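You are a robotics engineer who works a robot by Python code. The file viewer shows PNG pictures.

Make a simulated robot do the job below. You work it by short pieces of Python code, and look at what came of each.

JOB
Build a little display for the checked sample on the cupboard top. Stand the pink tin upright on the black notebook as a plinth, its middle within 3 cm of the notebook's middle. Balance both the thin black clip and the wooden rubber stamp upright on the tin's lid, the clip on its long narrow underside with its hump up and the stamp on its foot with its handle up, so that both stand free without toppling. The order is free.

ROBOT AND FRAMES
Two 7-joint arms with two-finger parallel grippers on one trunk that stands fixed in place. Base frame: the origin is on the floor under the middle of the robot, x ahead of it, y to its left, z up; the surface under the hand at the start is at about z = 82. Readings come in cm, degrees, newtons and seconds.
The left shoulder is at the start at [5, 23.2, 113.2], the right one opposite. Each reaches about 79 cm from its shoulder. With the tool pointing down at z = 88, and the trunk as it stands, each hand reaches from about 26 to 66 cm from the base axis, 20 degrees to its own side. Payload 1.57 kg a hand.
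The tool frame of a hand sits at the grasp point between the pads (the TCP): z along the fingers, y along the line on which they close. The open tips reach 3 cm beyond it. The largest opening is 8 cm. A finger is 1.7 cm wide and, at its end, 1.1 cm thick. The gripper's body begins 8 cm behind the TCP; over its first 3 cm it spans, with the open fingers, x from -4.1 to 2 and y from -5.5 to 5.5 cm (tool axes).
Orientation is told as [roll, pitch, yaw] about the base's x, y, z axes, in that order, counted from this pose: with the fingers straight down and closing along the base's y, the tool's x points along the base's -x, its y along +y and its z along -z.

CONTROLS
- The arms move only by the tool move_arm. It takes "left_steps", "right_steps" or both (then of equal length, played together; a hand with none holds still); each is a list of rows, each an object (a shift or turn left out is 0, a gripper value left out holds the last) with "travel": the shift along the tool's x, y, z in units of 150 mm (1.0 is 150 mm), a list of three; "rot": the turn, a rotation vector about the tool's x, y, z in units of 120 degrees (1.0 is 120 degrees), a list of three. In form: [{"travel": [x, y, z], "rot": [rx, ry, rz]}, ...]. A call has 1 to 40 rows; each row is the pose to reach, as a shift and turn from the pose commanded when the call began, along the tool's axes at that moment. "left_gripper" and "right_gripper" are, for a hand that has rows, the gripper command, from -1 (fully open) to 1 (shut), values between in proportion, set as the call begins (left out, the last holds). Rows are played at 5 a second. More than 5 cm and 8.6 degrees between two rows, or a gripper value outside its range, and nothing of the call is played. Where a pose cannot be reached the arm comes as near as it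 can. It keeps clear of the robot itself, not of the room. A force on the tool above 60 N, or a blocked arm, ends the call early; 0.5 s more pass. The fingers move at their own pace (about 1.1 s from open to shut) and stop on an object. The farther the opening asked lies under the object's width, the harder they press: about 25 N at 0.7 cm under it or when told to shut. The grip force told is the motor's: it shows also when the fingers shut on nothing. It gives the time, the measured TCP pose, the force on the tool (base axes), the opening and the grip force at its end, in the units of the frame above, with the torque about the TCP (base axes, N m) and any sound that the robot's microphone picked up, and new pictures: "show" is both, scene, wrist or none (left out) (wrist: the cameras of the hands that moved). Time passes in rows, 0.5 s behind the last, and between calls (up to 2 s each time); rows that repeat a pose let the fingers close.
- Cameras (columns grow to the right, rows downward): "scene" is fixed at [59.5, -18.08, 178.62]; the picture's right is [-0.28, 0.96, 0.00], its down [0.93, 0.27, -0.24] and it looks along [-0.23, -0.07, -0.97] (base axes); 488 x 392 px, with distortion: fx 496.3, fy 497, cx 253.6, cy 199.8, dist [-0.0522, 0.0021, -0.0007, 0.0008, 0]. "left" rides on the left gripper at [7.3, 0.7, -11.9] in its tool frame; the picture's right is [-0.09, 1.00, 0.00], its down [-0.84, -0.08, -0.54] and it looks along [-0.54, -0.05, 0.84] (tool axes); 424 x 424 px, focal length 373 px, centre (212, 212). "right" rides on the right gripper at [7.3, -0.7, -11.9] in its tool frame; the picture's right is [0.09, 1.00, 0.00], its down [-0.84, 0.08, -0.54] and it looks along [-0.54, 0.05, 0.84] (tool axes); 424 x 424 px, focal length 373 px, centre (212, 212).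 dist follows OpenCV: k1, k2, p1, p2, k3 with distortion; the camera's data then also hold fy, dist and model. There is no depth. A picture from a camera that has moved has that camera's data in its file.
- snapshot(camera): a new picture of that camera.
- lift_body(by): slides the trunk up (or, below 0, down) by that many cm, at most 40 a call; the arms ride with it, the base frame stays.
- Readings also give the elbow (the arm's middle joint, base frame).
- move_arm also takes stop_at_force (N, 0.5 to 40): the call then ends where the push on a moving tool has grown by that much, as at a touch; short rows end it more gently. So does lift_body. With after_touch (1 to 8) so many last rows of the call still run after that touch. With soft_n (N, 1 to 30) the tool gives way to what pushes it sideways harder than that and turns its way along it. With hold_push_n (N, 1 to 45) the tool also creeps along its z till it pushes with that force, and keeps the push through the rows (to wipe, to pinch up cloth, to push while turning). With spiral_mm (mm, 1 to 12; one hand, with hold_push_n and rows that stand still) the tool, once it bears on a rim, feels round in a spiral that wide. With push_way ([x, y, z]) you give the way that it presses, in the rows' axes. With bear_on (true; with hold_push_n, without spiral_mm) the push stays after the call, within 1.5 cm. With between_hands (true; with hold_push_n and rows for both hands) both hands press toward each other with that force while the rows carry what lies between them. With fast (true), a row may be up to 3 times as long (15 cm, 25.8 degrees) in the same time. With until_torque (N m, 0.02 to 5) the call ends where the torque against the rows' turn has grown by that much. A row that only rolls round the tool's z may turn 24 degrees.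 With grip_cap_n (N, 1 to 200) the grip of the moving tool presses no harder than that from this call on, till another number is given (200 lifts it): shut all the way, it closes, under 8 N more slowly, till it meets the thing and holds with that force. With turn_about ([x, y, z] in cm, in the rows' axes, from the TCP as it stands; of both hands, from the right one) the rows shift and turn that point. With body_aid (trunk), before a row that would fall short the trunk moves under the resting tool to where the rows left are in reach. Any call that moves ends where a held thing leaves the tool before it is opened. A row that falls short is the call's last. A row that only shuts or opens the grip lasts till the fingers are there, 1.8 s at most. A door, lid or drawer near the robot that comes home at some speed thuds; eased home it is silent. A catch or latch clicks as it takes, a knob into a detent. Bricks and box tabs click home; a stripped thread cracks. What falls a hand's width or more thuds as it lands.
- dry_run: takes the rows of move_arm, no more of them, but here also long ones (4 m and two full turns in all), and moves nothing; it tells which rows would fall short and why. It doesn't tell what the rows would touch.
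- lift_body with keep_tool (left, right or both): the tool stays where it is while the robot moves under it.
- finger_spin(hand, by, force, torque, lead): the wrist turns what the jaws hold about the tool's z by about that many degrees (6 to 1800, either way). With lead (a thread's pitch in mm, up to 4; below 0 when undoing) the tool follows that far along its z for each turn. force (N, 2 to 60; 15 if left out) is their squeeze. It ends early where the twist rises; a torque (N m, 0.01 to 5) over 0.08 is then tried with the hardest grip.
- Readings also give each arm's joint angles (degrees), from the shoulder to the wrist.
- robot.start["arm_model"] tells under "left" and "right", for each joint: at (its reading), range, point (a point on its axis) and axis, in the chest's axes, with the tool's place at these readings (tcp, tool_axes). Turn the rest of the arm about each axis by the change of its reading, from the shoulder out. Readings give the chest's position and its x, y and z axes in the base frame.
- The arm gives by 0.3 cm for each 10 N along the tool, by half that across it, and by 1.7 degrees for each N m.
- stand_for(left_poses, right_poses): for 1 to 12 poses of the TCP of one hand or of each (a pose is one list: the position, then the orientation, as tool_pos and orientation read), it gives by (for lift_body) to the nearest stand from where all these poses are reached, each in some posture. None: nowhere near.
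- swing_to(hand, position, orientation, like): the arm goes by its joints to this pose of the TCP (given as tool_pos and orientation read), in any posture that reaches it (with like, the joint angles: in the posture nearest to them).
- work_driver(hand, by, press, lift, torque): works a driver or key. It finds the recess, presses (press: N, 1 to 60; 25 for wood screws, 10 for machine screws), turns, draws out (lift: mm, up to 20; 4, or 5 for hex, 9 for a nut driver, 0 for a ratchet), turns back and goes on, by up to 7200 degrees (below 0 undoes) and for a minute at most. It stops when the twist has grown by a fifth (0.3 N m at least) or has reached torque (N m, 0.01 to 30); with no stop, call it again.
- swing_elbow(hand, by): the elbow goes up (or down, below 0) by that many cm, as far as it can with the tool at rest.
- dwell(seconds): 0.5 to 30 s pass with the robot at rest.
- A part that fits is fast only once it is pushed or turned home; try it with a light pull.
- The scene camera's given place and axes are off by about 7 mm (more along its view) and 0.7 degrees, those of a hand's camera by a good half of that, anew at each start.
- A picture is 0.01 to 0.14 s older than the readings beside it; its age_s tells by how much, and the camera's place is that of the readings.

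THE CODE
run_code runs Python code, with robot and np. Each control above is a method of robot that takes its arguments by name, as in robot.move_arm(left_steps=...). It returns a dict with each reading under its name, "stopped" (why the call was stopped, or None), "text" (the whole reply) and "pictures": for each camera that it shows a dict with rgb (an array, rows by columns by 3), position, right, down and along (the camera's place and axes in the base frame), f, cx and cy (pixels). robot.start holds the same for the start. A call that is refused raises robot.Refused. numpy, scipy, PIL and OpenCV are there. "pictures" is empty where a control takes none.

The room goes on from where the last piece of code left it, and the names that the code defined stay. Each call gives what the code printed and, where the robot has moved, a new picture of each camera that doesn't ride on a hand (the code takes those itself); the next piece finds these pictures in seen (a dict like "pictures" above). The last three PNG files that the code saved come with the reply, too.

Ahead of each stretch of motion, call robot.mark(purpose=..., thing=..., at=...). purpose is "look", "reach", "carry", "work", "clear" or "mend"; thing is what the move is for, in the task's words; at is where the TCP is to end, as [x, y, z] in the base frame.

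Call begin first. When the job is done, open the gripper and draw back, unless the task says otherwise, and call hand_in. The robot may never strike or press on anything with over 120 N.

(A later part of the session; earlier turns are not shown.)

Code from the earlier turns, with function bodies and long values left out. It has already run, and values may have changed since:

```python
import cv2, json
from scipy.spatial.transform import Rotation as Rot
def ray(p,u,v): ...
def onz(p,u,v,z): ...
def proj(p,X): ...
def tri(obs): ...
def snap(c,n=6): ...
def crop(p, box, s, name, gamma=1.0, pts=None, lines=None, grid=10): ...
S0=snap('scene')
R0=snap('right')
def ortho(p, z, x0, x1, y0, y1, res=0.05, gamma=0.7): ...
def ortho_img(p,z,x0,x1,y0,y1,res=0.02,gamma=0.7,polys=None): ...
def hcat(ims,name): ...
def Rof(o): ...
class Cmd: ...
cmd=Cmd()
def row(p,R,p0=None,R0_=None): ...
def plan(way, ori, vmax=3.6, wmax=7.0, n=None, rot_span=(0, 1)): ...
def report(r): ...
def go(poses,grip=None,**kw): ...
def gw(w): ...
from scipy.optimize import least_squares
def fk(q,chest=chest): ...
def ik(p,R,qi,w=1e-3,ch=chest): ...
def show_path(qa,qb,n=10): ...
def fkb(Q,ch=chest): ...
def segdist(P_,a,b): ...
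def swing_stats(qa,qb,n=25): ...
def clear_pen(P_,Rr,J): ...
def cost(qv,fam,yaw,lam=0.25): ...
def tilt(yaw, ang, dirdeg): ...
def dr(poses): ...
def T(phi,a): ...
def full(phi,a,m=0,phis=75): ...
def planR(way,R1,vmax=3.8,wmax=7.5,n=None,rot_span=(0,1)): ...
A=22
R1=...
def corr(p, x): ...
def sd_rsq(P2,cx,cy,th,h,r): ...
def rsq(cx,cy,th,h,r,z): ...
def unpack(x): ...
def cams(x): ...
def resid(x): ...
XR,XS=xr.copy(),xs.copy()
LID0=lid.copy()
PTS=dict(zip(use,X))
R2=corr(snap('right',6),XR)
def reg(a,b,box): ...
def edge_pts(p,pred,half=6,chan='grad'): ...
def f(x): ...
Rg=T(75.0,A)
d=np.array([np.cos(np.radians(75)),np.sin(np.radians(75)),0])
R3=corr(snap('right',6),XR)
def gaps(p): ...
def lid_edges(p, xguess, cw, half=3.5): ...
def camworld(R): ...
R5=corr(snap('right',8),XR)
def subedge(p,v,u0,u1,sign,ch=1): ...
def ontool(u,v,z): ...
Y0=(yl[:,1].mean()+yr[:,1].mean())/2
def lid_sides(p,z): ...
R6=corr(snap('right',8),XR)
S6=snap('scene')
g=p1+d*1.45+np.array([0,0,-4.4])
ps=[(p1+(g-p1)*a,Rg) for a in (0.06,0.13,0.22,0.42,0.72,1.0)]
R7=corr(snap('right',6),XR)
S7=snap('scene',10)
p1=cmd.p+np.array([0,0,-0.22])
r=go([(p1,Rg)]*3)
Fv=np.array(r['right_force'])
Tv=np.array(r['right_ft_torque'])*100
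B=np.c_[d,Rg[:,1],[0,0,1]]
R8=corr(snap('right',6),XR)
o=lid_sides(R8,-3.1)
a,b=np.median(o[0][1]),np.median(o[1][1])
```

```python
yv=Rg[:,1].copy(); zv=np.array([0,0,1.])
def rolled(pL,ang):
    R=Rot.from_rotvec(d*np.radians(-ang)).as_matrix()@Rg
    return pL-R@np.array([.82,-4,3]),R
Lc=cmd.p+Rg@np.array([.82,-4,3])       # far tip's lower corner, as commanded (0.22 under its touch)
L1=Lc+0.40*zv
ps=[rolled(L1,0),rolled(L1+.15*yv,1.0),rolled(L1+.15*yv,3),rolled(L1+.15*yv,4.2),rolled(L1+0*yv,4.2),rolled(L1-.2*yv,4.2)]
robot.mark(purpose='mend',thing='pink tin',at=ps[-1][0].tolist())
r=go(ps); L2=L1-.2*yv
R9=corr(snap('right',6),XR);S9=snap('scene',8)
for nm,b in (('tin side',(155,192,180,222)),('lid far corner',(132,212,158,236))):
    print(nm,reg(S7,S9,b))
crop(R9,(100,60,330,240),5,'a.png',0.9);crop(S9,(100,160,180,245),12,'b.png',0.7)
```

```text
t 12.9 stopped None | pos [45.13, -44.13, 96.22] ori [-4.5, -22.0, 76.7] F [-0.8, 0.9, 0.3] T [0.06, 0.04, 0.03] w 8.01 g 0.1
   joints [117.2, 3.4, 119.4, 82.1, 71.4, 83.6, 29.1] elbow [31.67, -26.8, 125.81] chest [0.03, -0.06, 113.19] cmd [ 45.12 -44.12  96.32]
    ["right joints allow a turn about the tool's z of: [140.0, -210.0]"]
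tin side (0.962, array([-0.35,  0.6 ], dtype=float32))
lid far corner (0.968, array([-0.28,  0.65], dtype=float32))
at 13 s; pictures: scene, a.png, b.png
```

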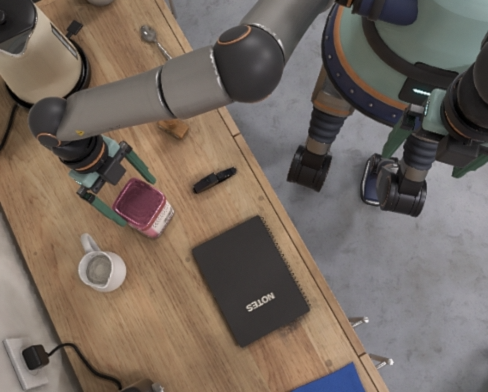

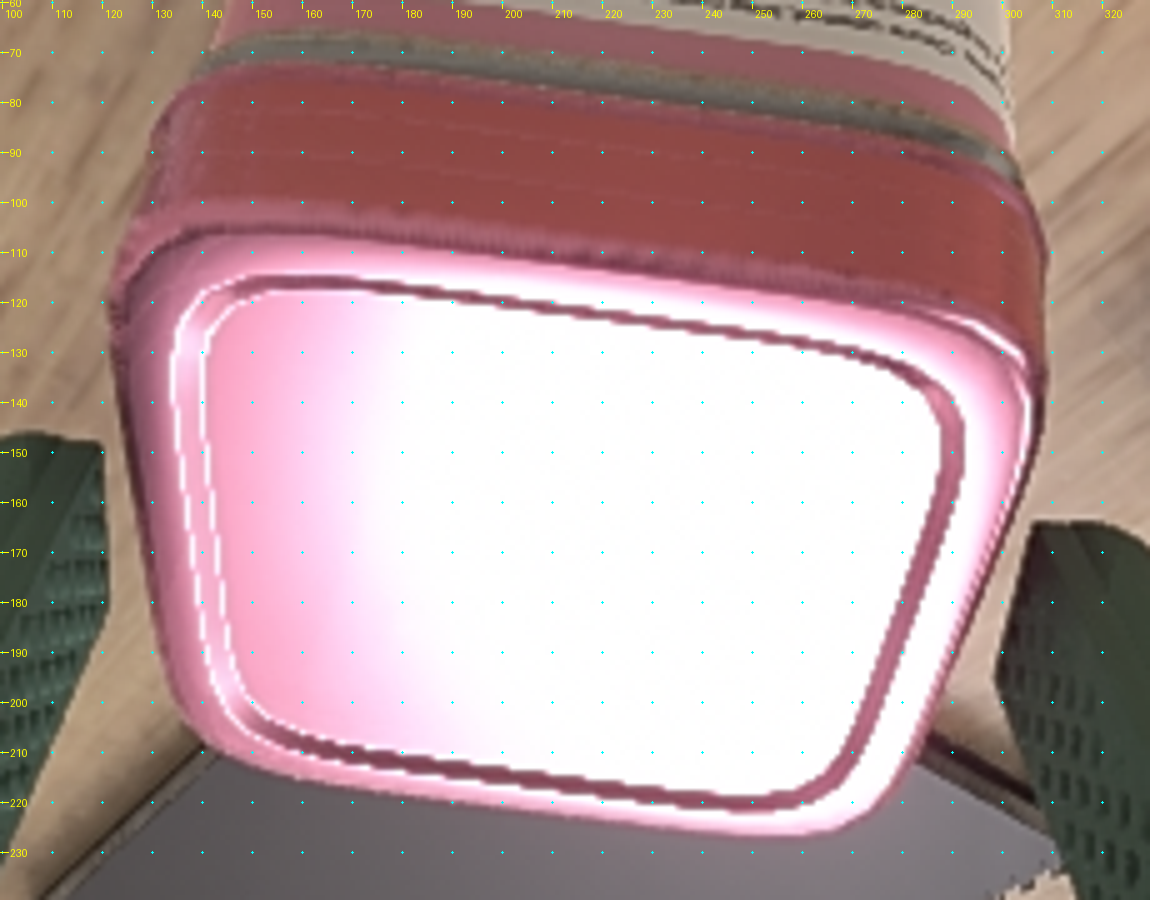

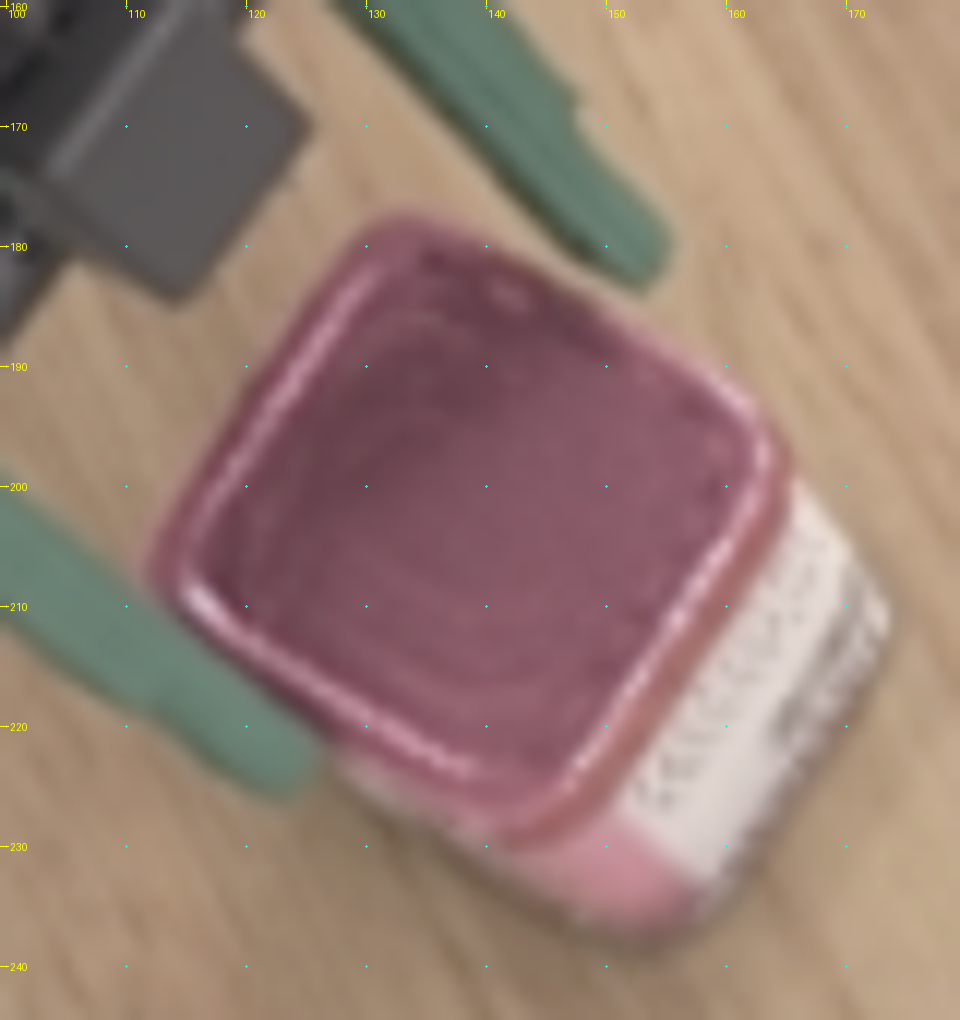

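```python
print(cmd.R.round(3), Rof(r['right_orientation']).round(3))
def fitlid(p,R,xg):
    cw_=camworld(R);img=p['rgb'].astype(np.float32)
    x=np.array(xg,float)
    for it in range(3):
        pts=rsq(*x[:3],LID0[6],LID0[7],x[3]);seg=np.vstack([np.linspace(a,b,10) for a,b in zip(pts[:-1],pts[1:]) if np.linalg.norm(a-b)>2]);uv=proj(cw_,seg);E=[]
        for i,q in enumerate(uv):
            j=i//10*10;t=uv[j+9]-uv[j];n=np.array([t[1],-t[0]]);n/=np.linalg.norm(n)
            s=np.arange(-4.5,4.6,.25);P_=(q+np.outer(s,n)).astype(np.float32)
            val=cv2.remap(img[...,1],P_[None,:,0].copy(),P_[None,:,1].copy(),cv2.INTER_LINEAR)[0];w_=np.clip(np.percentile(val,75)-val,0,None);w_=(w_>w_.max()*.5)*1.0
            E.append(q+n*(w_@s)/w_.sum())
        s2=least_squares(lambda x:sd_rsq(np.array([onz(cw_,u,v,x[3])[:2] for u,v in E]),*x[:3],LID0[6],LID0[7]),x,loss='soft_l1',f_scale=.02);x=s2.x
    c=np.r_[x[:2],x[3]];tl=R@[.82,-4+Y0,3];tr=R@[.82,4+Y0,3]
    print('yaw',round(x[2],2),'rms',s2.fun.std().round(3),'tips rel lid centre (d,y,z): L',(B.T@(tl-c)).round(2),'R',(B.T@(tr-c)).round(2));return x
for nm,p,R,xg in(('R2',R2,T(75.7,A),[.33,1.53,-15.1,-2.84]),('R3',R3,Rg,[.33,1.53,-15.6,-2.84]),('R5',R5,Rg,[.45,1.4,-15,-2.9]),('R6',R6,Rg,[.4,1.4,-15,-3.2]),('R7',R7,Rg,[.45,1.3,-15,-2.9]),('R8',R8,Rg,[.45,1.3,-15,-2.85]),('R9',R9,cmd.R,[.55,1.3,-15,-2.75])):
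    print(nm,end=' ');fitlid(p,R,xg)
cw7=camworld(Rg);x7=fitlid(R7,Rg,[.45,1.3,-15,-2.9])
crop(R7,(100,0,330,150),5,'a.png',0.8,lines=[proj(cw7,rsq(*x7[:3],hh,1.41-(3.73-hh),x7[3]+dz)) for hh,dz in((3.73,-.15),(3.78,-1.55),(3.65,-2.3),(3.65,-5),(3.65,-9))])
```

```text
[[-0.213 -0.963  0.163]
 [-0.903  0.258  0.344]
 [-0.374 -0.073 -0.925]] [[-0.213 -0.963  0.162]
 [-0.902  0.258  0.345]
 [-0.375 -0.073 -0.924]]
R2 yaw -15.4 rms 0.018 tips rel lid centre (d,y,z): L [-1.12 -4.04 -0.26] R [-1.22  3.96 -0.26]
R3 yaw -16.31 rms 0.017 tips rel lid centre (d,y,z): L [-1.15 -4.03 -0.26] R [-1.15  3.97 -0.26]
R5 yaw -15.52 rms 0.018 tips rel lid centre (d,y,z): L [-0.97 -3.86 -0.28] R [-0.97  4.14 -0.28]
R6 yaw -15.46 rms 0.015 tips rel lid centre (d,y,z): L [-0.94 -3.94  0.06] R [-0.94  4.06  0.06]
R7 yaw -15.04 rms 0.019 tips rel lid centre (d,y,z): L [-0.83 -3.87 -0.29] R [-0.83  4.13 -0.29]
R8 yaw -15.43 rms 0.033 tips rel lid centre (d,y,z): L [-0.82 -3.87 -0.36] R [-0.82  4.13 -0.36]
R9 yaw -14.57 rms 0.068 tips rel lid centre (d,y,z): L [-1.19 -4.03  0.14] R [-1.19  3.95 -0.45]
yaw -15.04 rms 0.019 tips rel lid centre (d,y,z): L [-0.83 -3.87 -0.29] R [-0.83  4.13 -0.29]
at 13 s; pictures: a.png
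```

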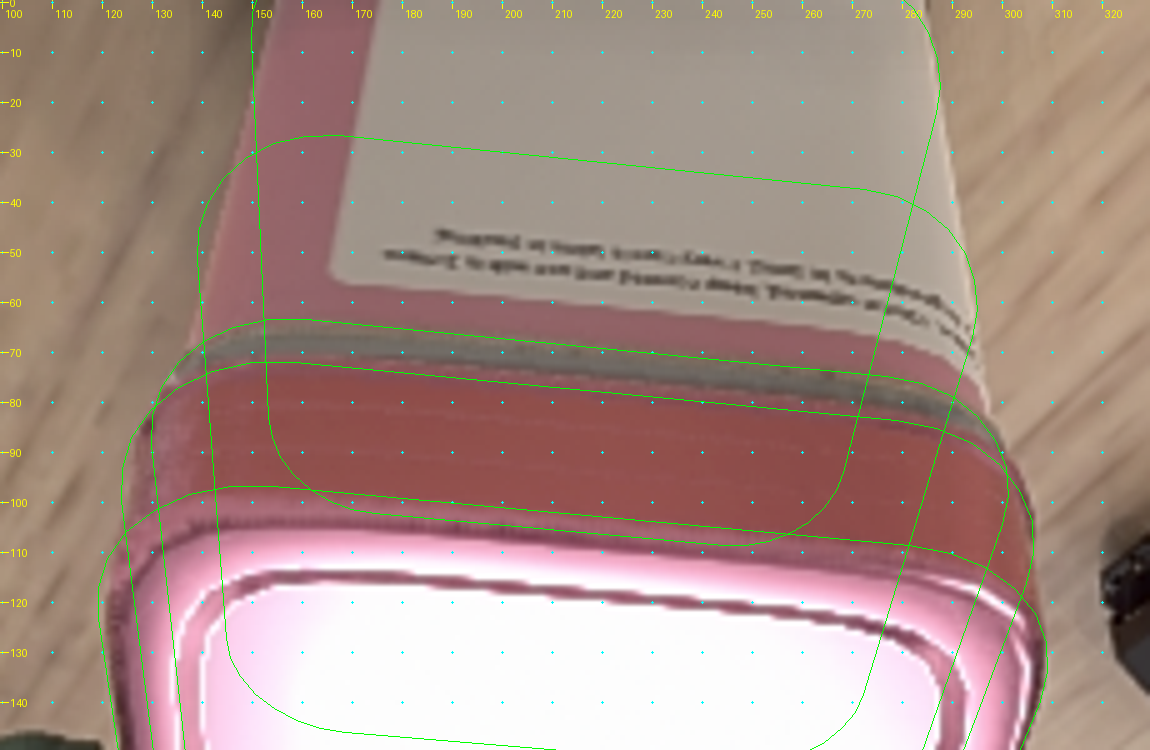

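```python
def sil(p):
    Lp=[(subedge(p,v,int(np.ceil(120.3+max(v-150,0)*.04))+1,int(np.ceil(120.3+max(v-150,0)*.04))+14,-1),v) for v in range(140,190,3)]
    Rp=[]
    for v in range(156,186,2):
        um=int(307.5-(v-151)*.45);hi=min(um+5,int(305.8-(v-164)*.26)) if v>161 else um+5
        Rp.append((subedge(p,v,um-4,hi,1,1),v))
    return Lp,Rp
for nm,p,R in(('R2',R2,T(75.7,A)),('R3',R3,Rg),('R5',R5,Rg),('R6',R6,Rg),('R7',R7,Rg),('R8',R8,Rg),('R9',R9,cmd.R)):
    cw_=camworld(R);Lp,Rp=sil(p)
    def wid(z):
        o=[]
        for Lx in(Lp,Rp):
            Q=np.array([onz(cw_,u,v,z) for u,v in Lx]);k=np.polyfit(Q@d-.4,Q@yv,1);o.append(k)
        return o
    z=least_squares(lambda z:wid(z[0])[1][1]-wid(z[0])[0][1]-7.5,[-3]).x[0];o=wid(z)
    tl=R@[.82,-4+Y0,3];tr=R@[.82,4+Y0,3]
    print(nm,'gapL',round(o[0][1]-tl@yv,3),'gapR',round(tr@yv-o[1][1],3),'tip z rel edge',round(tl[2]-z,2),round(tr[2]-z,2),'slopes',o[0][0].round(3),o[1][0].round(3))
```

```text
R2 gapL 0.325 gapR 0.175 tip z rel edge -0.11 -0.11 slopes -0.007 0.005
R3 gapL 0.329 gapR 0.171 tip z rel edge -0.12 -0.12 slopes -0.018 -0.009
R5 gapL 0.162 gapR 0.338 tip z rel edge -0.1 -0.1 slopes -0.005 0.003
R6 gapL 0.257 gapR 0.243 tip z rel edge 0.17 0.17 slopes -0.011 -0.036
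R7 gapL 0.169 gapR 0.331 tip z rel edge -0.11 -0.11 slopes 0.005 0.008
R8 gapL 0.184 gapR 0.316 tip z rel edge -0.17 -0.17 slopes 0.006 0.011
R9 gapL 0.156 gapR 0.322 tip z rel edge 0.03 -0.56 slopes 0.013 0.017
at 13 s; pictures: none, as the robot has not moved
```

```python
def body_half(p,cw_,x,vs):
    # half width from the two outline rays, for a rounded square with corner radius ~1.25
    out=[]
    for v in vs:
        o=[]
        for sgn in(-1,1):
            ug=(153-v*.23) if sgn<0 else (284+v*.165)
            ch=p['rgb'][v,int(ug)-5:int(ug)+6].astype(float);dd=np.linalg.norm(np.diff(ch,axis=0),axis=1);k=np.argmax(dd);u=int(ug)-5+k+.5
            oo,dv=ray(cw_,u,v);ts=np.linspace(5,30,500);Q=oo+np.outer(ts,dv)
            sdv=sd_rsq(Q[:,:2],x[0],x[1],x[2],3.6,1.27);k=np.argmin(sdv);o.append((round(3.6+sdv[k],2),round(Q[k,2]-x[3],1)))
        out.append((v,o))
    return out
for a in body_half(R7,cw7,x7,range(2,70,9)):print(a)
Ctin=yv*(L2@yv+0.156+3.75)+d*(L2@d+0.9); print('tin centre (commanded frame)',Ctin)
print('jug handle',tri([(corr(S0,XS),84,235),(corr(R0,XR),143,197)]),tri([(corr(S0,XS),85.5,238),(corr(R0,XR),145,203)]))
def tippose(dd,z,a,lat=0):
    R=T(75,a);return Ctin+d*dd+yv*lat+zv*z-3*R[:,2],R
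NB=np.mean([PTS[k] for k in('nbA','nbB','nbC','nbD')],0);print('notebook',NB)
for a in(35,40,45,50):
    seq2=[tippose(-1.5,94.8,26),tippose(-5.5,93.5,33),tippose(-6.3,89,a),tippose(-5,86,a),tippose(1,86,a),tippose(1,90,a)]
    for phi in (105,134.2):
        Rn=T(phi,a);dn=np.array([np.cos(np.radians(phi)),np.sin(np.radians(phi)),0]);pn=np.r_[NB[:2],87.2]+dn-3*Rn[:,2]
        s3=seq2+[(pn+3*zv,Rn),(pn,Rn),(pn-6*dn,Rn),(pn-6*dn+10*zv,Rn)]+full(phi,22)[6:]
        print(a,phi,dr(s3)[:170])
```

```text
(2, [(np.float64(3.43), np.float64(-9.0)), (np.float64(3.59), np.float64(-10.1))])
(11, [(np.float64(3.47), np.float64(-8.1)), (np.float64(3.62), np.float64(-9.1))])
(20, [(np.float64(3.47), np.float64(-7.3)), (np.float64(3.6), np.float64(-8.2))])
(29, [(np.float64(3.46), np.float64(-6.5)), (np.float64(3.62), np.float64(-7.4))])
(38, [(np.float64(3.5), np.float64(-5.6)), (np.float64(3.6), np.float64(-6.6))])
(47, [(np.float64(3.49), np.float64(-4.9)), (np.float64(3.62), np.float64(-5.8))])
(56, [(np.float64(3.49), np.float64(-4.2)), (np.float64(3.6), np.float64(-5.1))])
(65, [(np.float64(3.52), np.float64(-3.5)), (np.float64(3.49), np.float64(-4.4))])
tin centre (commanded frame) [ 45.74100757 -42.97561749   0.        ]
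jug handle (array([ 53.64301845, -51.54292553,  89.22891965]), [0.05, 0.05]) (array([ 54.16042143, -51.02125488,  89.83218732]), [0.21, 0.21])
notebook [ 52.16023344 -20.37921533  83.42575488]
35 105 every row is in reach
35 134.2 short: row 9, 10 (row 9: the arm is stretched; short by 4.3 cm and 0.0 degrees; another posture of the arm reaches the last pose; aid)
40 105 every row is in reach
40 134.2 short: row 9, 10 (row 9: the arm is stretched; short by 6.0 cm and 0.0 degrees; another posture of the arm reaches the last pose; aid)
45 105 every row is in reach
45 134.2 short: row 7, 8, 9, 10, 11 (row 7: joint 3, 6 at its end (1 is at the shoulder); short by 1.9 cm and 5.0 degrees; another posture of the arm reaches the last pose; aid)
50 105 every row is in reach
50 134.2 short: row 7, 8, 9, 10, 11 (row 7: joint 3, 6 at its end (1 is at the shoulder); short by 4.6 cm and 12.0 degrees; another posture of the arm reaches the last pose; aid)
at 13 s; pictures: scene
```

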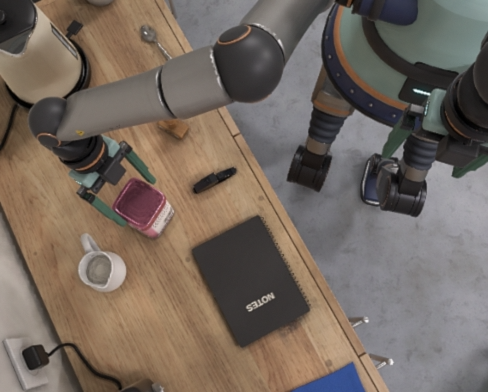

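```python
tip0=cmd.p+3*cmd.R[:,2]-Ctin; print(tip0@d,tip0@yv,tip0[2])
K=np.array([[tip0@d,tip0[2],22,4.2,tip0@yv],[tip0@d-.3,94.3,23,2.5,.05],[-1.8,94.9,26,0,0],[-4.2,94.5,31,0,0],[-5.9,92.8,37,0,0],[-6.2,90.2,42,0,0],[-5.8,87.6,45,0,0],[-5.2,86.4,45,0,0],[-5.0,86.1,45,0,0]])
ps=[]
for dd,z,a,ro,lat in K[1:]:
    R=Rot.from_rotvec(d*np.radians(-ro)).as_matrix()@T(75,a);ps.append((Ctin+d*dd+yv*lat+zv*z-3*R[:,2],R))
t=dr(ps);print(t)
if t.startswith('every'):
    robot.mark(purpose='mend',thing='pink tin',at=ps[-1][0].tolist())
    r=go(ps)
    R10=corr(snap('right',6),XR);S10=snap('scene',8)
    crop(R10,(0,0,424,424),3,'a.png',0.8,grid=20)
```

```text
-0.13970923925522927 0.10575502835564062 93.54467071586757
every row is in reach
t 14.9 stopped None | pos [43.98, -49.99, 88.12] ori [-0.1, -44.9, 75.3] F [-0.6, -0.1, -0.5] T [0.0, 0.02, -0.02] w 8.01 g 0.0
   joints [96.9, 34.1, 133.8, 45.4, 74.9, 100.0, 33.8] elbow [28.7, -41.14, 114.84] chest [0.04, -0.06, 113.19] cmd [ 43.9  -49.85  88.22]
    ["right joints allow a turn about the tool's z of: [140.0, -200.0]"]
at 15 s; pictures: scene, a.png
```

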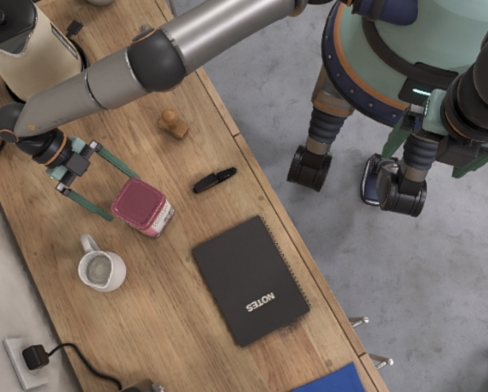

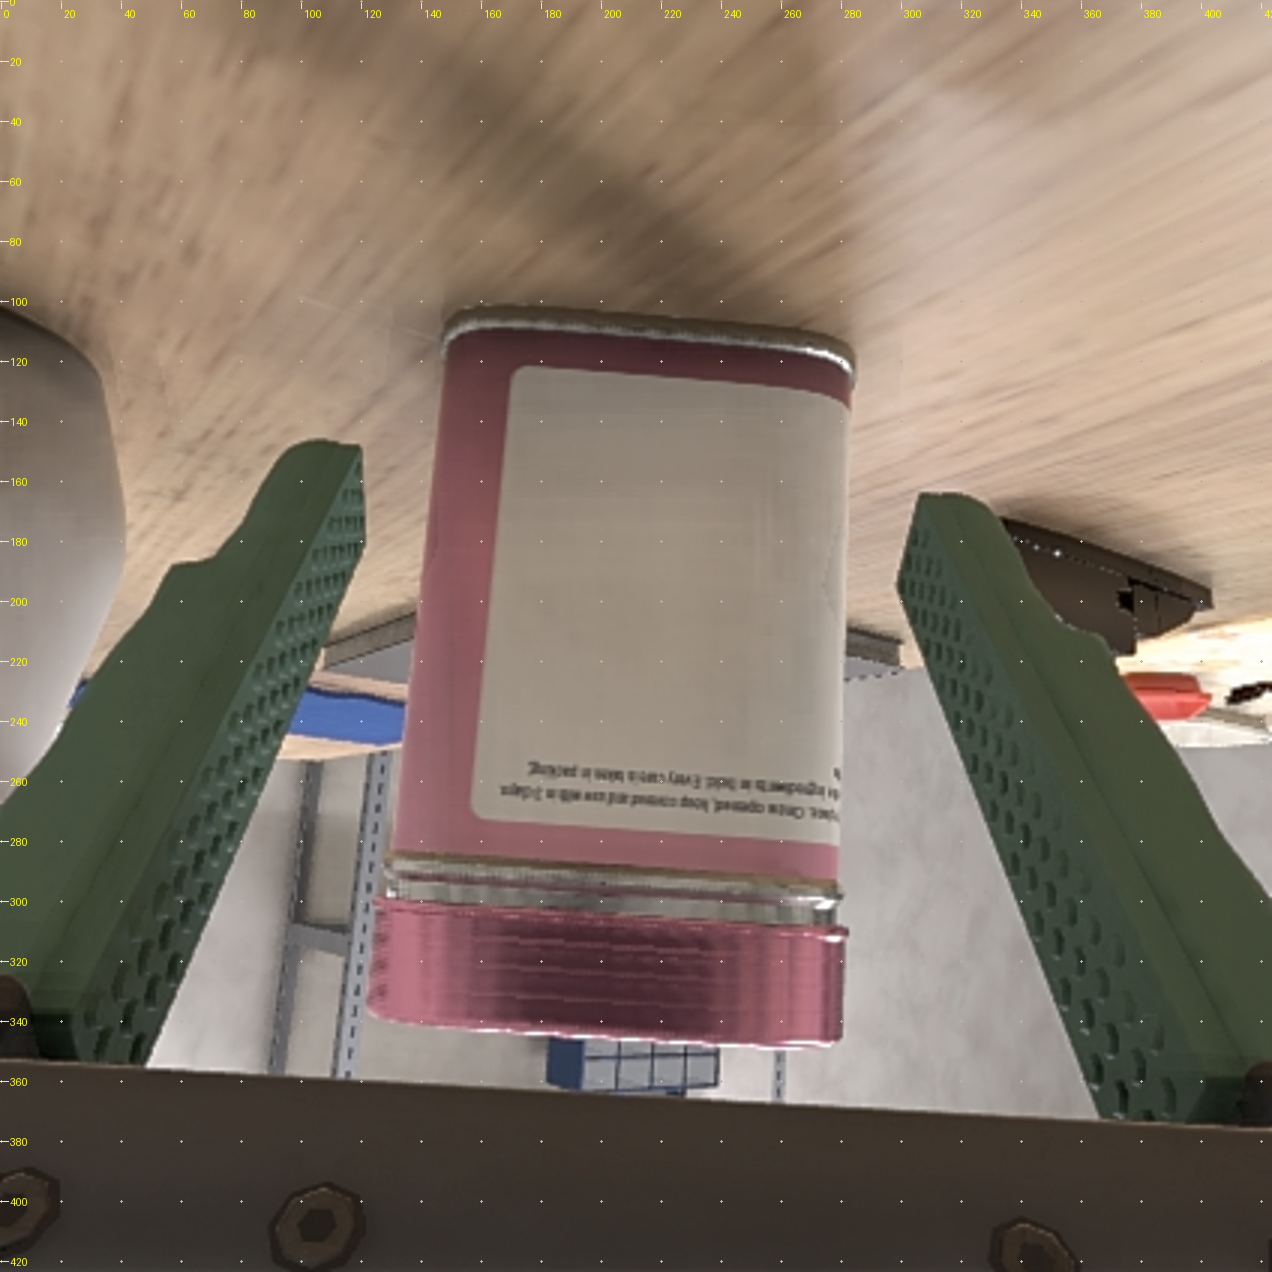

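```python
Rs=T(75,45);cws=camworld(Rs)
def outline(p,vs,guess):
    o=[]
    for v in vs:
        q=[]
        for ug in guess(v):
            ch=p['rgb'][v,int(ug)-4:int(ug)+6].astype(float);dd=np.linalg.norm(np.diff(ch,axis=0),axis=1);k=np.argmax(dd);a,b=max(k-1,0),k+2;q.append(int(ug)-4+.5+np.dot(dd[a:b],np.arange(len(dd))[a:b])/dd[a:b].sum())
        o.append((v,*q))
    return o
ol=outline(R10,list(range(140,285,16))+[312,325,335],lambda v:((146.5-(v-135)*.108,283-(v-135)*.026) if v<290 else (123,281)))
print(np.round(ol,1).tolist())
def tang(cw_,u,v,x,h,r_):
    oo,dv=ray(cw_,u,v);Q=oo+np.outer(np.linspace(8,30,900),dv);sdv=sd_rsq(Q[:,:2],x[0],x[1],x[2],h,r_);k=np.argmin(sdv);return sdv[k],Q[k,2]
def f(x):
    c=d*x[0]+yv*x[1];xx=[c[0],c[1],-15]
    return [tang(cws,u,v,xx,*((x[2],1.25) if v<290 else (3.73,1.41)))[0] for v,a,b in ol for u in(a,b)]
s3=least_squares(f,[7,0,3.55],diff_step=1e-3,x_scale=[1,.1,.1]);print(s3.x.round(2),np.round(s3.fun,2))
c=d*s3.x[0]+yv*s3.x[1]
crop(R10,(100,85,320,365),4,'a.png',0.8,lines=[proj(cws,rsq(c[0],c[1],-15,hh,1.41-(3.73-hh),z-88.2)) for hh,z in((3.73,93.45),(3.62,82.3))])
print(reg(S9,S10,(155,192,180,222)),reg(S9,S10,(132,212,158,236)))
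```

```text
[[140.0, 145.8, 281.0], [156.0, 143.8, 281.3], [172.0, 142.4, 282.2], [188.0, 140.7, 280.4], [204.0, 138.4, 281.4], [220.0, 137.3, 281.1], [236.0, 134.7, 280.3], [252.0, 130.5, 280.6], [268.0, 128.6, 279.8], [284.0, 126.8, 278.7], [312.0, 123.8, 279.9], [325.0, 122.4, 280.9], [335.0, 121.6, 280.5]]
[7.18 0.13 3.6 ] [-0.06 -0.08 -0.05 -0.04 -0.06  0.03 -0.06 -0.04 -0.03  0.02 -0.06  0.03 -0.01  0.01  0.1   0.04  0.11  0.02  0.12 -0.01 -0.   -0.04 -0.    0.02 -0.01  0.01]
(0.946, array([-0.34, -0.62], dtype=float32)) (0.933, array([-0.21, -0.51], dtype=float32))
at 15 s; pictures: a.png
```

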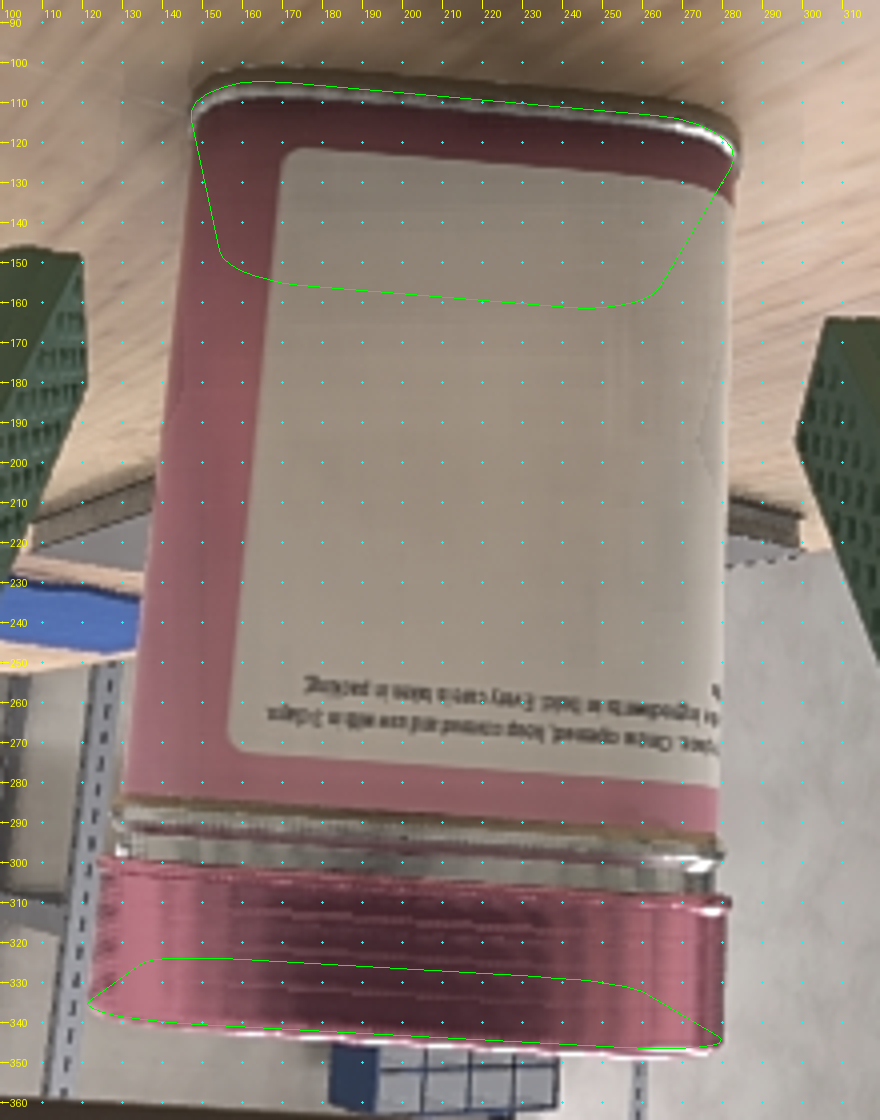

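```python
p1=cmd.p+0.13*yv
gS=p1+d*6.0
robot.mark(purpose='reach',thing='pink tin',at=gS.tolist())
r=go([(p1+d*a,Rs) for a in(0.5,1.2,2.0,2.8)],stop_at_force=5)
R11=corr(snap('right',6),XR);S11=snap('scene',8)
print(reg(S10,S11,(155,192,180,222)),reg(S10,S11,(132,212,158,236)))
hcat([crop(R11,(0,0,424,424),2,'a.png',0.8,grid=20),crop(S11,(90,150,190,256),8,'a.png',0.7)],'a.png')
```

```text
t 16.4 stopped None | pos [44.47, -47.17, 88.27] ori [-0.1, -44.9, 75.3] F [-0.6, 0.2, 0.4] T [-0.01, 0.0, -0.01] w 8.01 g 0.1
   joints [100.3, 28.7, 133.1, 54.6, 75.1, 97.3, 31.1] elbow [30.11, -38.54, 116.53] chest [0.04, -0.05, 113.19] cmd [ 44.5  -47.12  88.22]
    ["right joints allow a turn about the tool's z of: [140.0, -200.0]"]
(0.996, array([0.02, 0.02], dtype=float32)) (0.999, array([ 0.03, -0.01], dtype=float32))
at 16 s; pictures: scene, a.png
```

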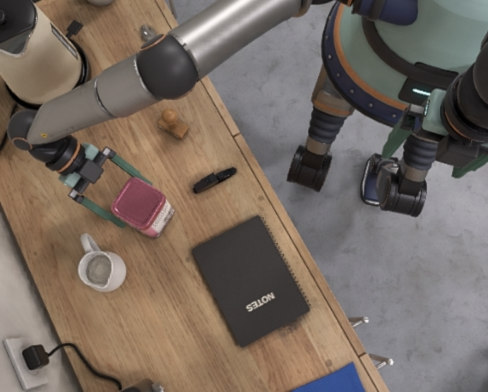

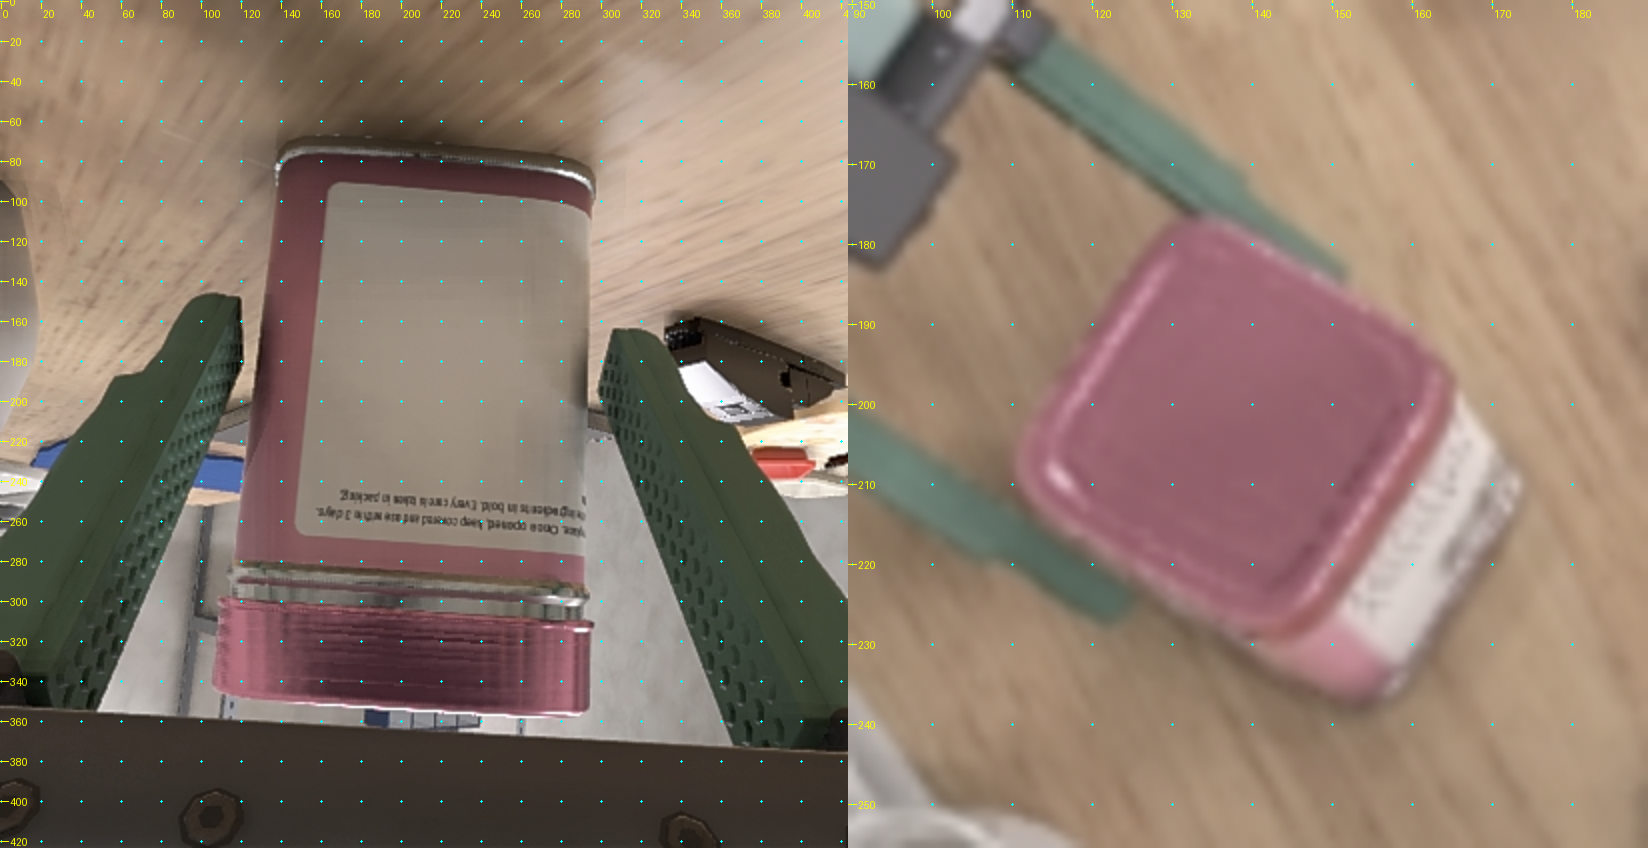

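```python
gS=p1+d*6.0-0.45*zv
robot.mark(purpose='reach',thing='pink tin',at=gS.tolist())
p0=cmd.p.copy()
r=go([(p0+(gS-p0)*a,Rs) for a in(0.2,0.47,0.75,1.0)],stop_at_force=5)
S12=snap('scene',4);mv=reg(S11,S12,(155,200,180,230));print(mv)
if not r['stopped'] and np.linalg.norm(mv[1])<3:
    r=go([(cmd.p,cmd.R)],grip=1.0)
R12=corr(snap('right',6),XR);S12=snap('scene',8)
hcat([crop(R12,(0,0,424,424),2,'a.png',0.8,grid=20),crop(S12,(90,150,190,256),8,'a.png',0.7)],'a.png')
```

```text
t 18.2 stopped None | pos [45.36, -44.06, 87.73] ori [-0.2, -44.9, 75.4] F [0.9, -0.1, 0.0] T [0.0, 0.0, 0.03] w 8.01 g 0.0
   joints [101.9, 23.6, 133.8, 61.5, 76.3, 94.3, 29.6] elbow [31.41, -36.41, 117.35] chest [0.04, -0.06, 113.19] cmd [ 45.33 -44.03  87.77]
    ["right joints allow a turn about the tool's z of: [140.0, -200.0]"]
(0.997, array([-0.01,  0.02], dtype=float32))
t 19.1 stopped None | pos [45.35, -44.05, 87.74] ori [0.0, -44.8, 75.2] F [0.0, 0.8, -0.5] T [-0.02, 0.01, 0.01] w 7.35 g 25.0
   joints [101.9, 23.6, 133.8, 61.3, 76.2, 94.4, 29.8] elbow [31.41, -36.41, 117.35] chest [0.04, -0.06, 113.19] cmd [ 45.33 -44.03  87.77]
    ["right joints allow a turn about the tool's z of: [140.0, -200.0]"]
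at 19 s; pictures: scene, a.png
```

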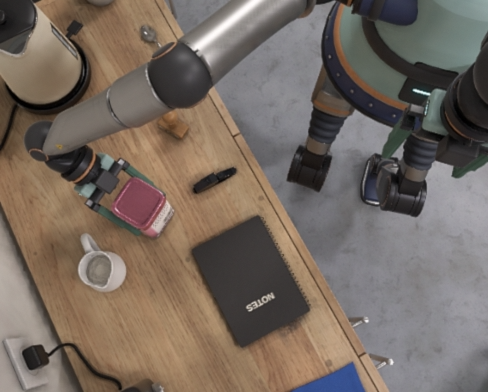

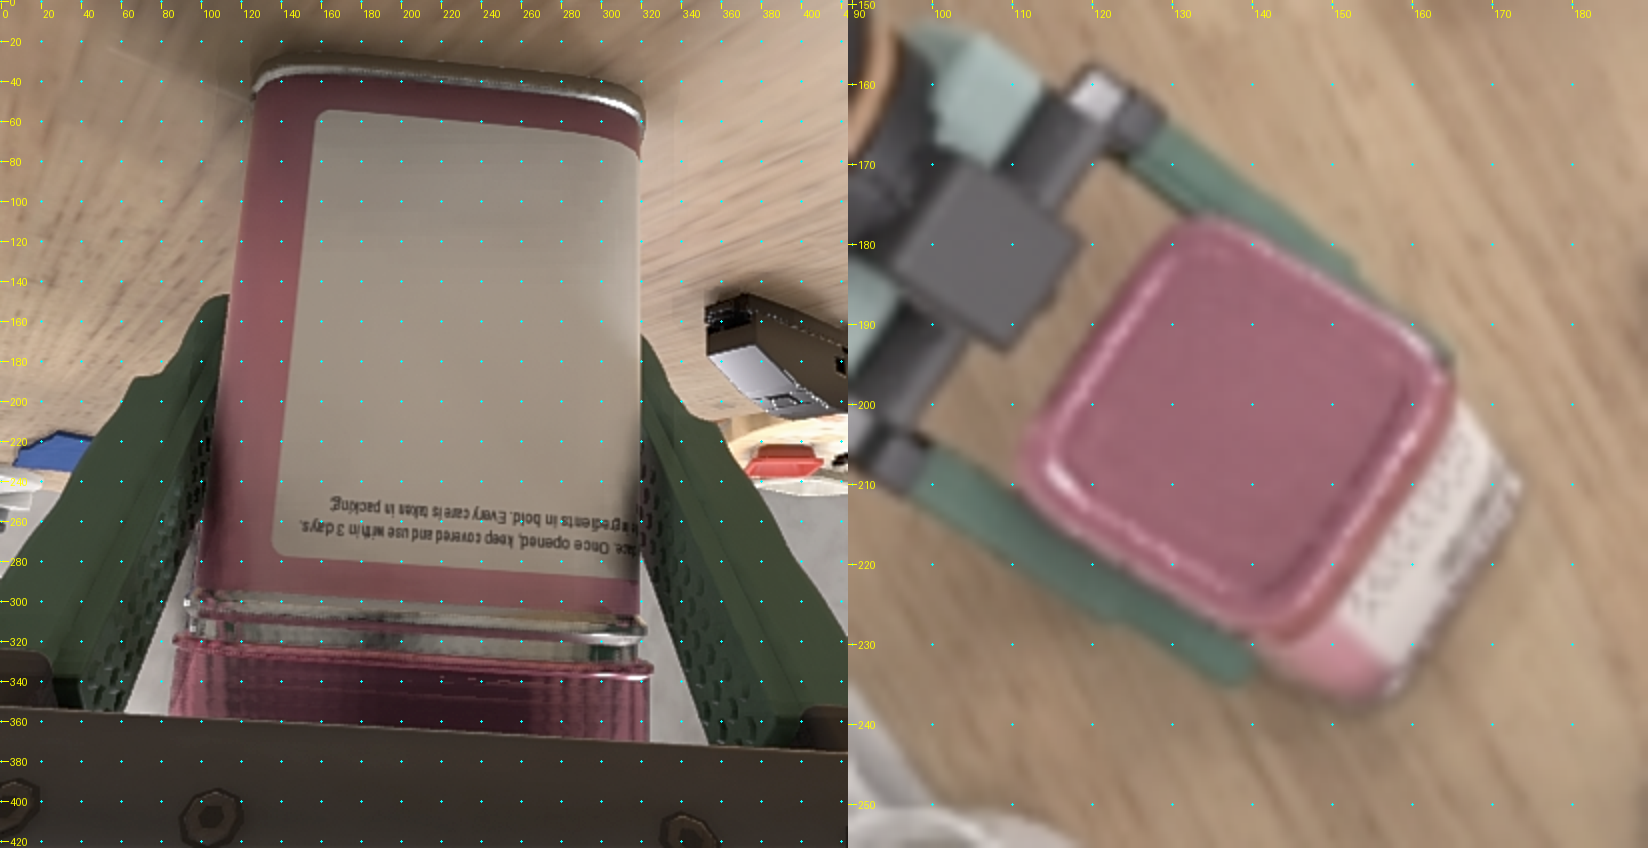

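```python
PHI=105.
dn=np.array([np.cos(np.radians(PHI)),np.sin(np.radians(PHI)),0]);Rn=T(PHI,45);yn=Rn[:,1].copy()
pn=np.r_[NB[:2],87.77+1.15]-1.18*dn
p0=cmd.p.copy()
way=[p0+[0,0.15,1.6],p0+[.7,2.2,3.6],p0+(pn-p0)*[.5,.5,0]+[0,0,4.4],pn+[-.5,-1.6,2.6],pn+[0,0,1.2],pn+[0,0,0.6]]
ps=planR(way,Rn,vmax=2.8,wmax=5,rot_span=(.1,.9));print(len(ps));t=dr(ps+[(pn,Rn),(pn-6.5*dn,Rn)]);print(t)
if t.startswith('every'):
    robot.mark(purpose='carry',thing='pink tin',at=pn.tolist())
    r=go(ps)
    R13=corr(snap('right',6),XR);S13=snap('scene',8)
    print('tin in hand',reg(R12,R13,(135,45,300,290)))
    crop(R13,(0,0,424,424),2,'a.png',0.8,grid=20)
```

```text
13
every row is in reach
t 22.2 stopped None | pos [52.39, -21.48, 89.47] ori [-0.1, -44.8, 105.1] F [-0.3, 0.3, -2.3] T [-0.01, 0.01, 0.0] w 7.35 g 24.8
   joints [99.6, -4.9, 135.7, 54.2, 79.1, 98.5, 34.5] elbow [34.61, -22.03, 116.31] chest [0.02, -0.01, 112.97] cmd [ 52.47 -21.52  89.52]
    ["right joints allow a turn about the tool's z of: [130.0, -200.0]"]
tin in hand (0.982, array([-0.02, -0.01], dtype=float32))
at 22 s; pictures: scene, a.png
```

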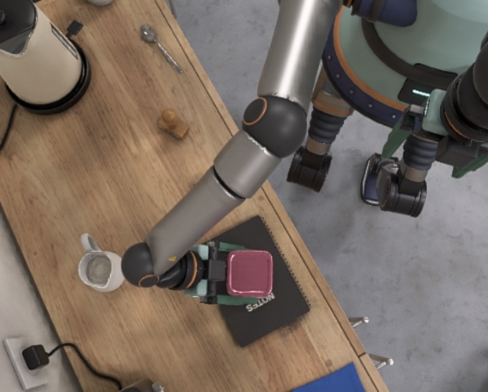

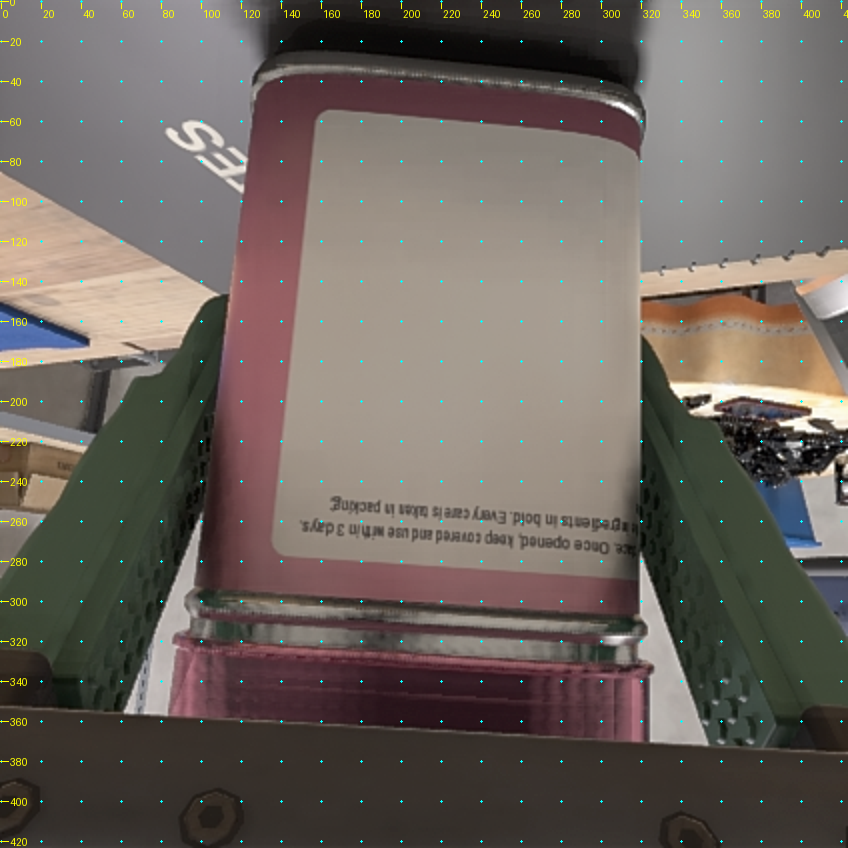

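```python
p0=cmd.p.copy()
robot.mark(purpose='carry',thing='pink tin',at=pn.tolist())
r=go([(p0-zv*a,Rn) for a in(.2,.4,.55,.7,.85,1.0,1.15)],stop_at_force=3.0)
R14=corr(snap('right',4),XR);print('tin in hand',reg(R12,R14,(135,45,300,290)))
Sx=corr(snap('scene',6),XS);print('lid centre',onz(Sx,249.7,272.5,94.75))
crop(R14,(0,0,424,424),2,'a.png',0.8,grid=20)
```

```text
t 23.6 stopped stopped in row 4 (right hand): the force on the tool changed by as much as was asked; the commanded pose now lies on the row's line, as far along as the tool got | pos [52.34, -21.37, 88.95] ori [-0.1, -44.8, 105.1] F [-0.5, -0.3, -1.5] T [-0.04, -0.02, 0.0] w 7.35 g 25.0
   joints [99.2, -4.8, 135.8, 53.9, 79.3, 98.3, 34.5] elbow [34.26, -21.89, 116.27] chest [0.01, -0.01, 112.97] cmd [ 52.34 -21.37  88.95]
    ["right joints allow a turn about the tool's z of: [130.0, -200.0]", "stopped in row 4 (right hand): the force on the tool changed by as much as was asked; the commanded pose now lies on the row's line, as far along as the tool got"]
tin in hand (0.978, array([-0.06, -0.03], dtype=float32))
lid centre [ 51.96365233 -20.42453937  94.75      ]
at 24 s; pictures: scene, a.png
```

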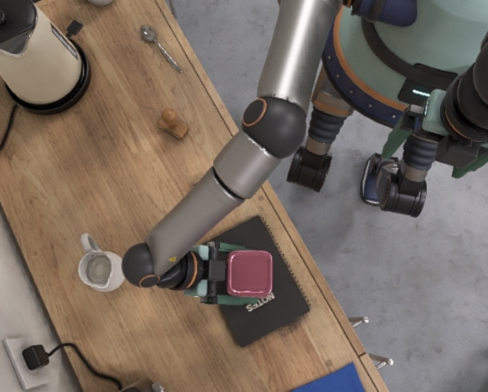

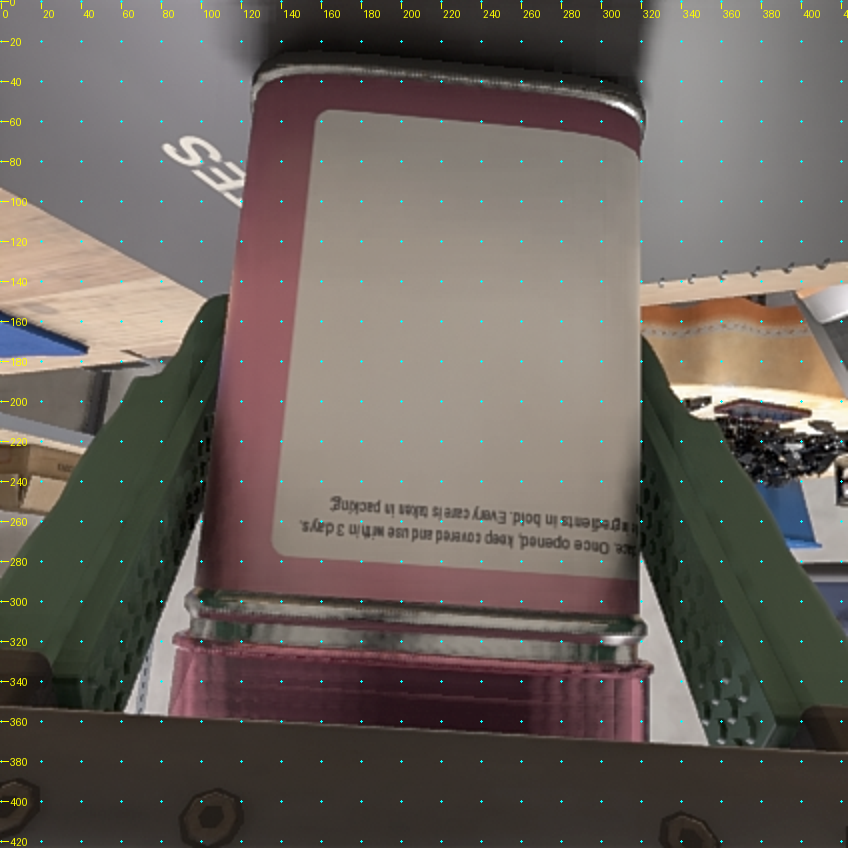

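```python
R0c,R1c,S0c=corr(R0,XR),corr(R1,XR),corr(S0,XS)
e1=np.array([np.cos(np.radians(134.2)),np.sin(np.radians(134.2)),0]);e2=np.array([-e1[1],e1[0],0]);Oc=np.array([35.2,-33,0])
def cl(X): return np.array([(X-Oc)@e1,(X-Oc)@e2,X[2]]).round(2)
for nm,ob in dict(endTopA=[(R0c,270.5,91.5),(R1c,311.5,125.5)],endTopB=[(R0c,264.5,83),(R1c,326.8,113)],humpL=[(R0c,301.8,71.5),(R1c,347.5,161.5)],humpR=[(R0c,295.5,61.3),(R1c,362,148.5)],
   sq=[(R0c,284,76.2),(R1c,341.5,143.5)],tipA=[(R0c,325.5,44.7),(R1c,374.5,163)],tipB=[(R0c,319.3,36),(R1c,387,155)],midA=[(R0c,309.8,60.3),(R1c,361,160.5)],midB=[(R0c,304.5,52),(R1c,372.5,153)],footB=[(R0c,262,83),(R1c,321.5,101.5)]).items():
    X,e=tri(ob);print(nm,X.round(2),cl(X),e)
for p,L in((R1c,[(321.5,101.5),(350,120),(370,136.5),(386,151.5),(308.3,110)]),(R0c,[(262,83),(272,72),(289,58.5),(305,46),(319,36)]),(S0c,[(196,193),(210,186),(222,180),(235,172.5)])):
    print([cl(onz(p,u,v,82.3)).tolist() for u,v in L])
R11c=R11;crop(R10,(320,160,424,230),10,'a.png',0.5);crop(R11,(320,145,424,220),10,'b.png',0.5);crop(R7,(310,95,424,180),10,'c.png',0.45)
```

```text
endTopA [ 38.78 -35.21  83.83] [-4.08 -1.03 83.83] [0.03, 0.03]
endTopB [ 37.73 -36.22  83.71] [-4.07  0.43 83.71] [0.03, 0.03]
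humpL [ 35.63 -31.87  84.99] [ 0.51 -1.1  84.99] [0.05, 0.05]
humpR [ 34.56 -32.85  84.54] [ 0.56  0.36 84.54] [0.03, 0.03]
sq [ 36.43 -34.01  84.91] [-1.58 -0.18 84.91] [0.05, 0.05]
tipA [ 32.47 -29.09  82.97] [ 4.71 -0.76 82.97] [0.01, 0.01]
tipB [ 31.57 -30.13  82.99] [ 4.59  0.6  82.99] [0.04, 0.04]
midA [ 34.28 -31.01  84.26] [ 2.07 -0.73 84.26] [0.0, 0.0]
midB [ 33.43 -31.86  84.21] [ 2.05  0.48 84.21] [0.05, 0.05]
footB [ 38.02 -36.38  82.52] [-4.39  0.34 82.52] [0.07, 0.07]
[[-4.23, 0.32, 82.3], [-0.84, 0.61, 82.3], [2.11, 0.6, 82.3], [4.88, 0.46, 82.3], [-4.38, -0.92, 82.3]]
[[-4.41, 0.21, 82.3], [-2.54, 0.56, 82.3], [0.18, 0.58, 82.3], [2.63, 0.58, 82.3], [4.65, 0.48, 82.3]]
[[-4.35, -0.8, 82.3], [-1.22, -0.8, 82.3], [1.47, -0.81, 82.3], [4.5, -0.63, 82.3]]
at 24 s; pictures: a.png, b.png, c.png
```

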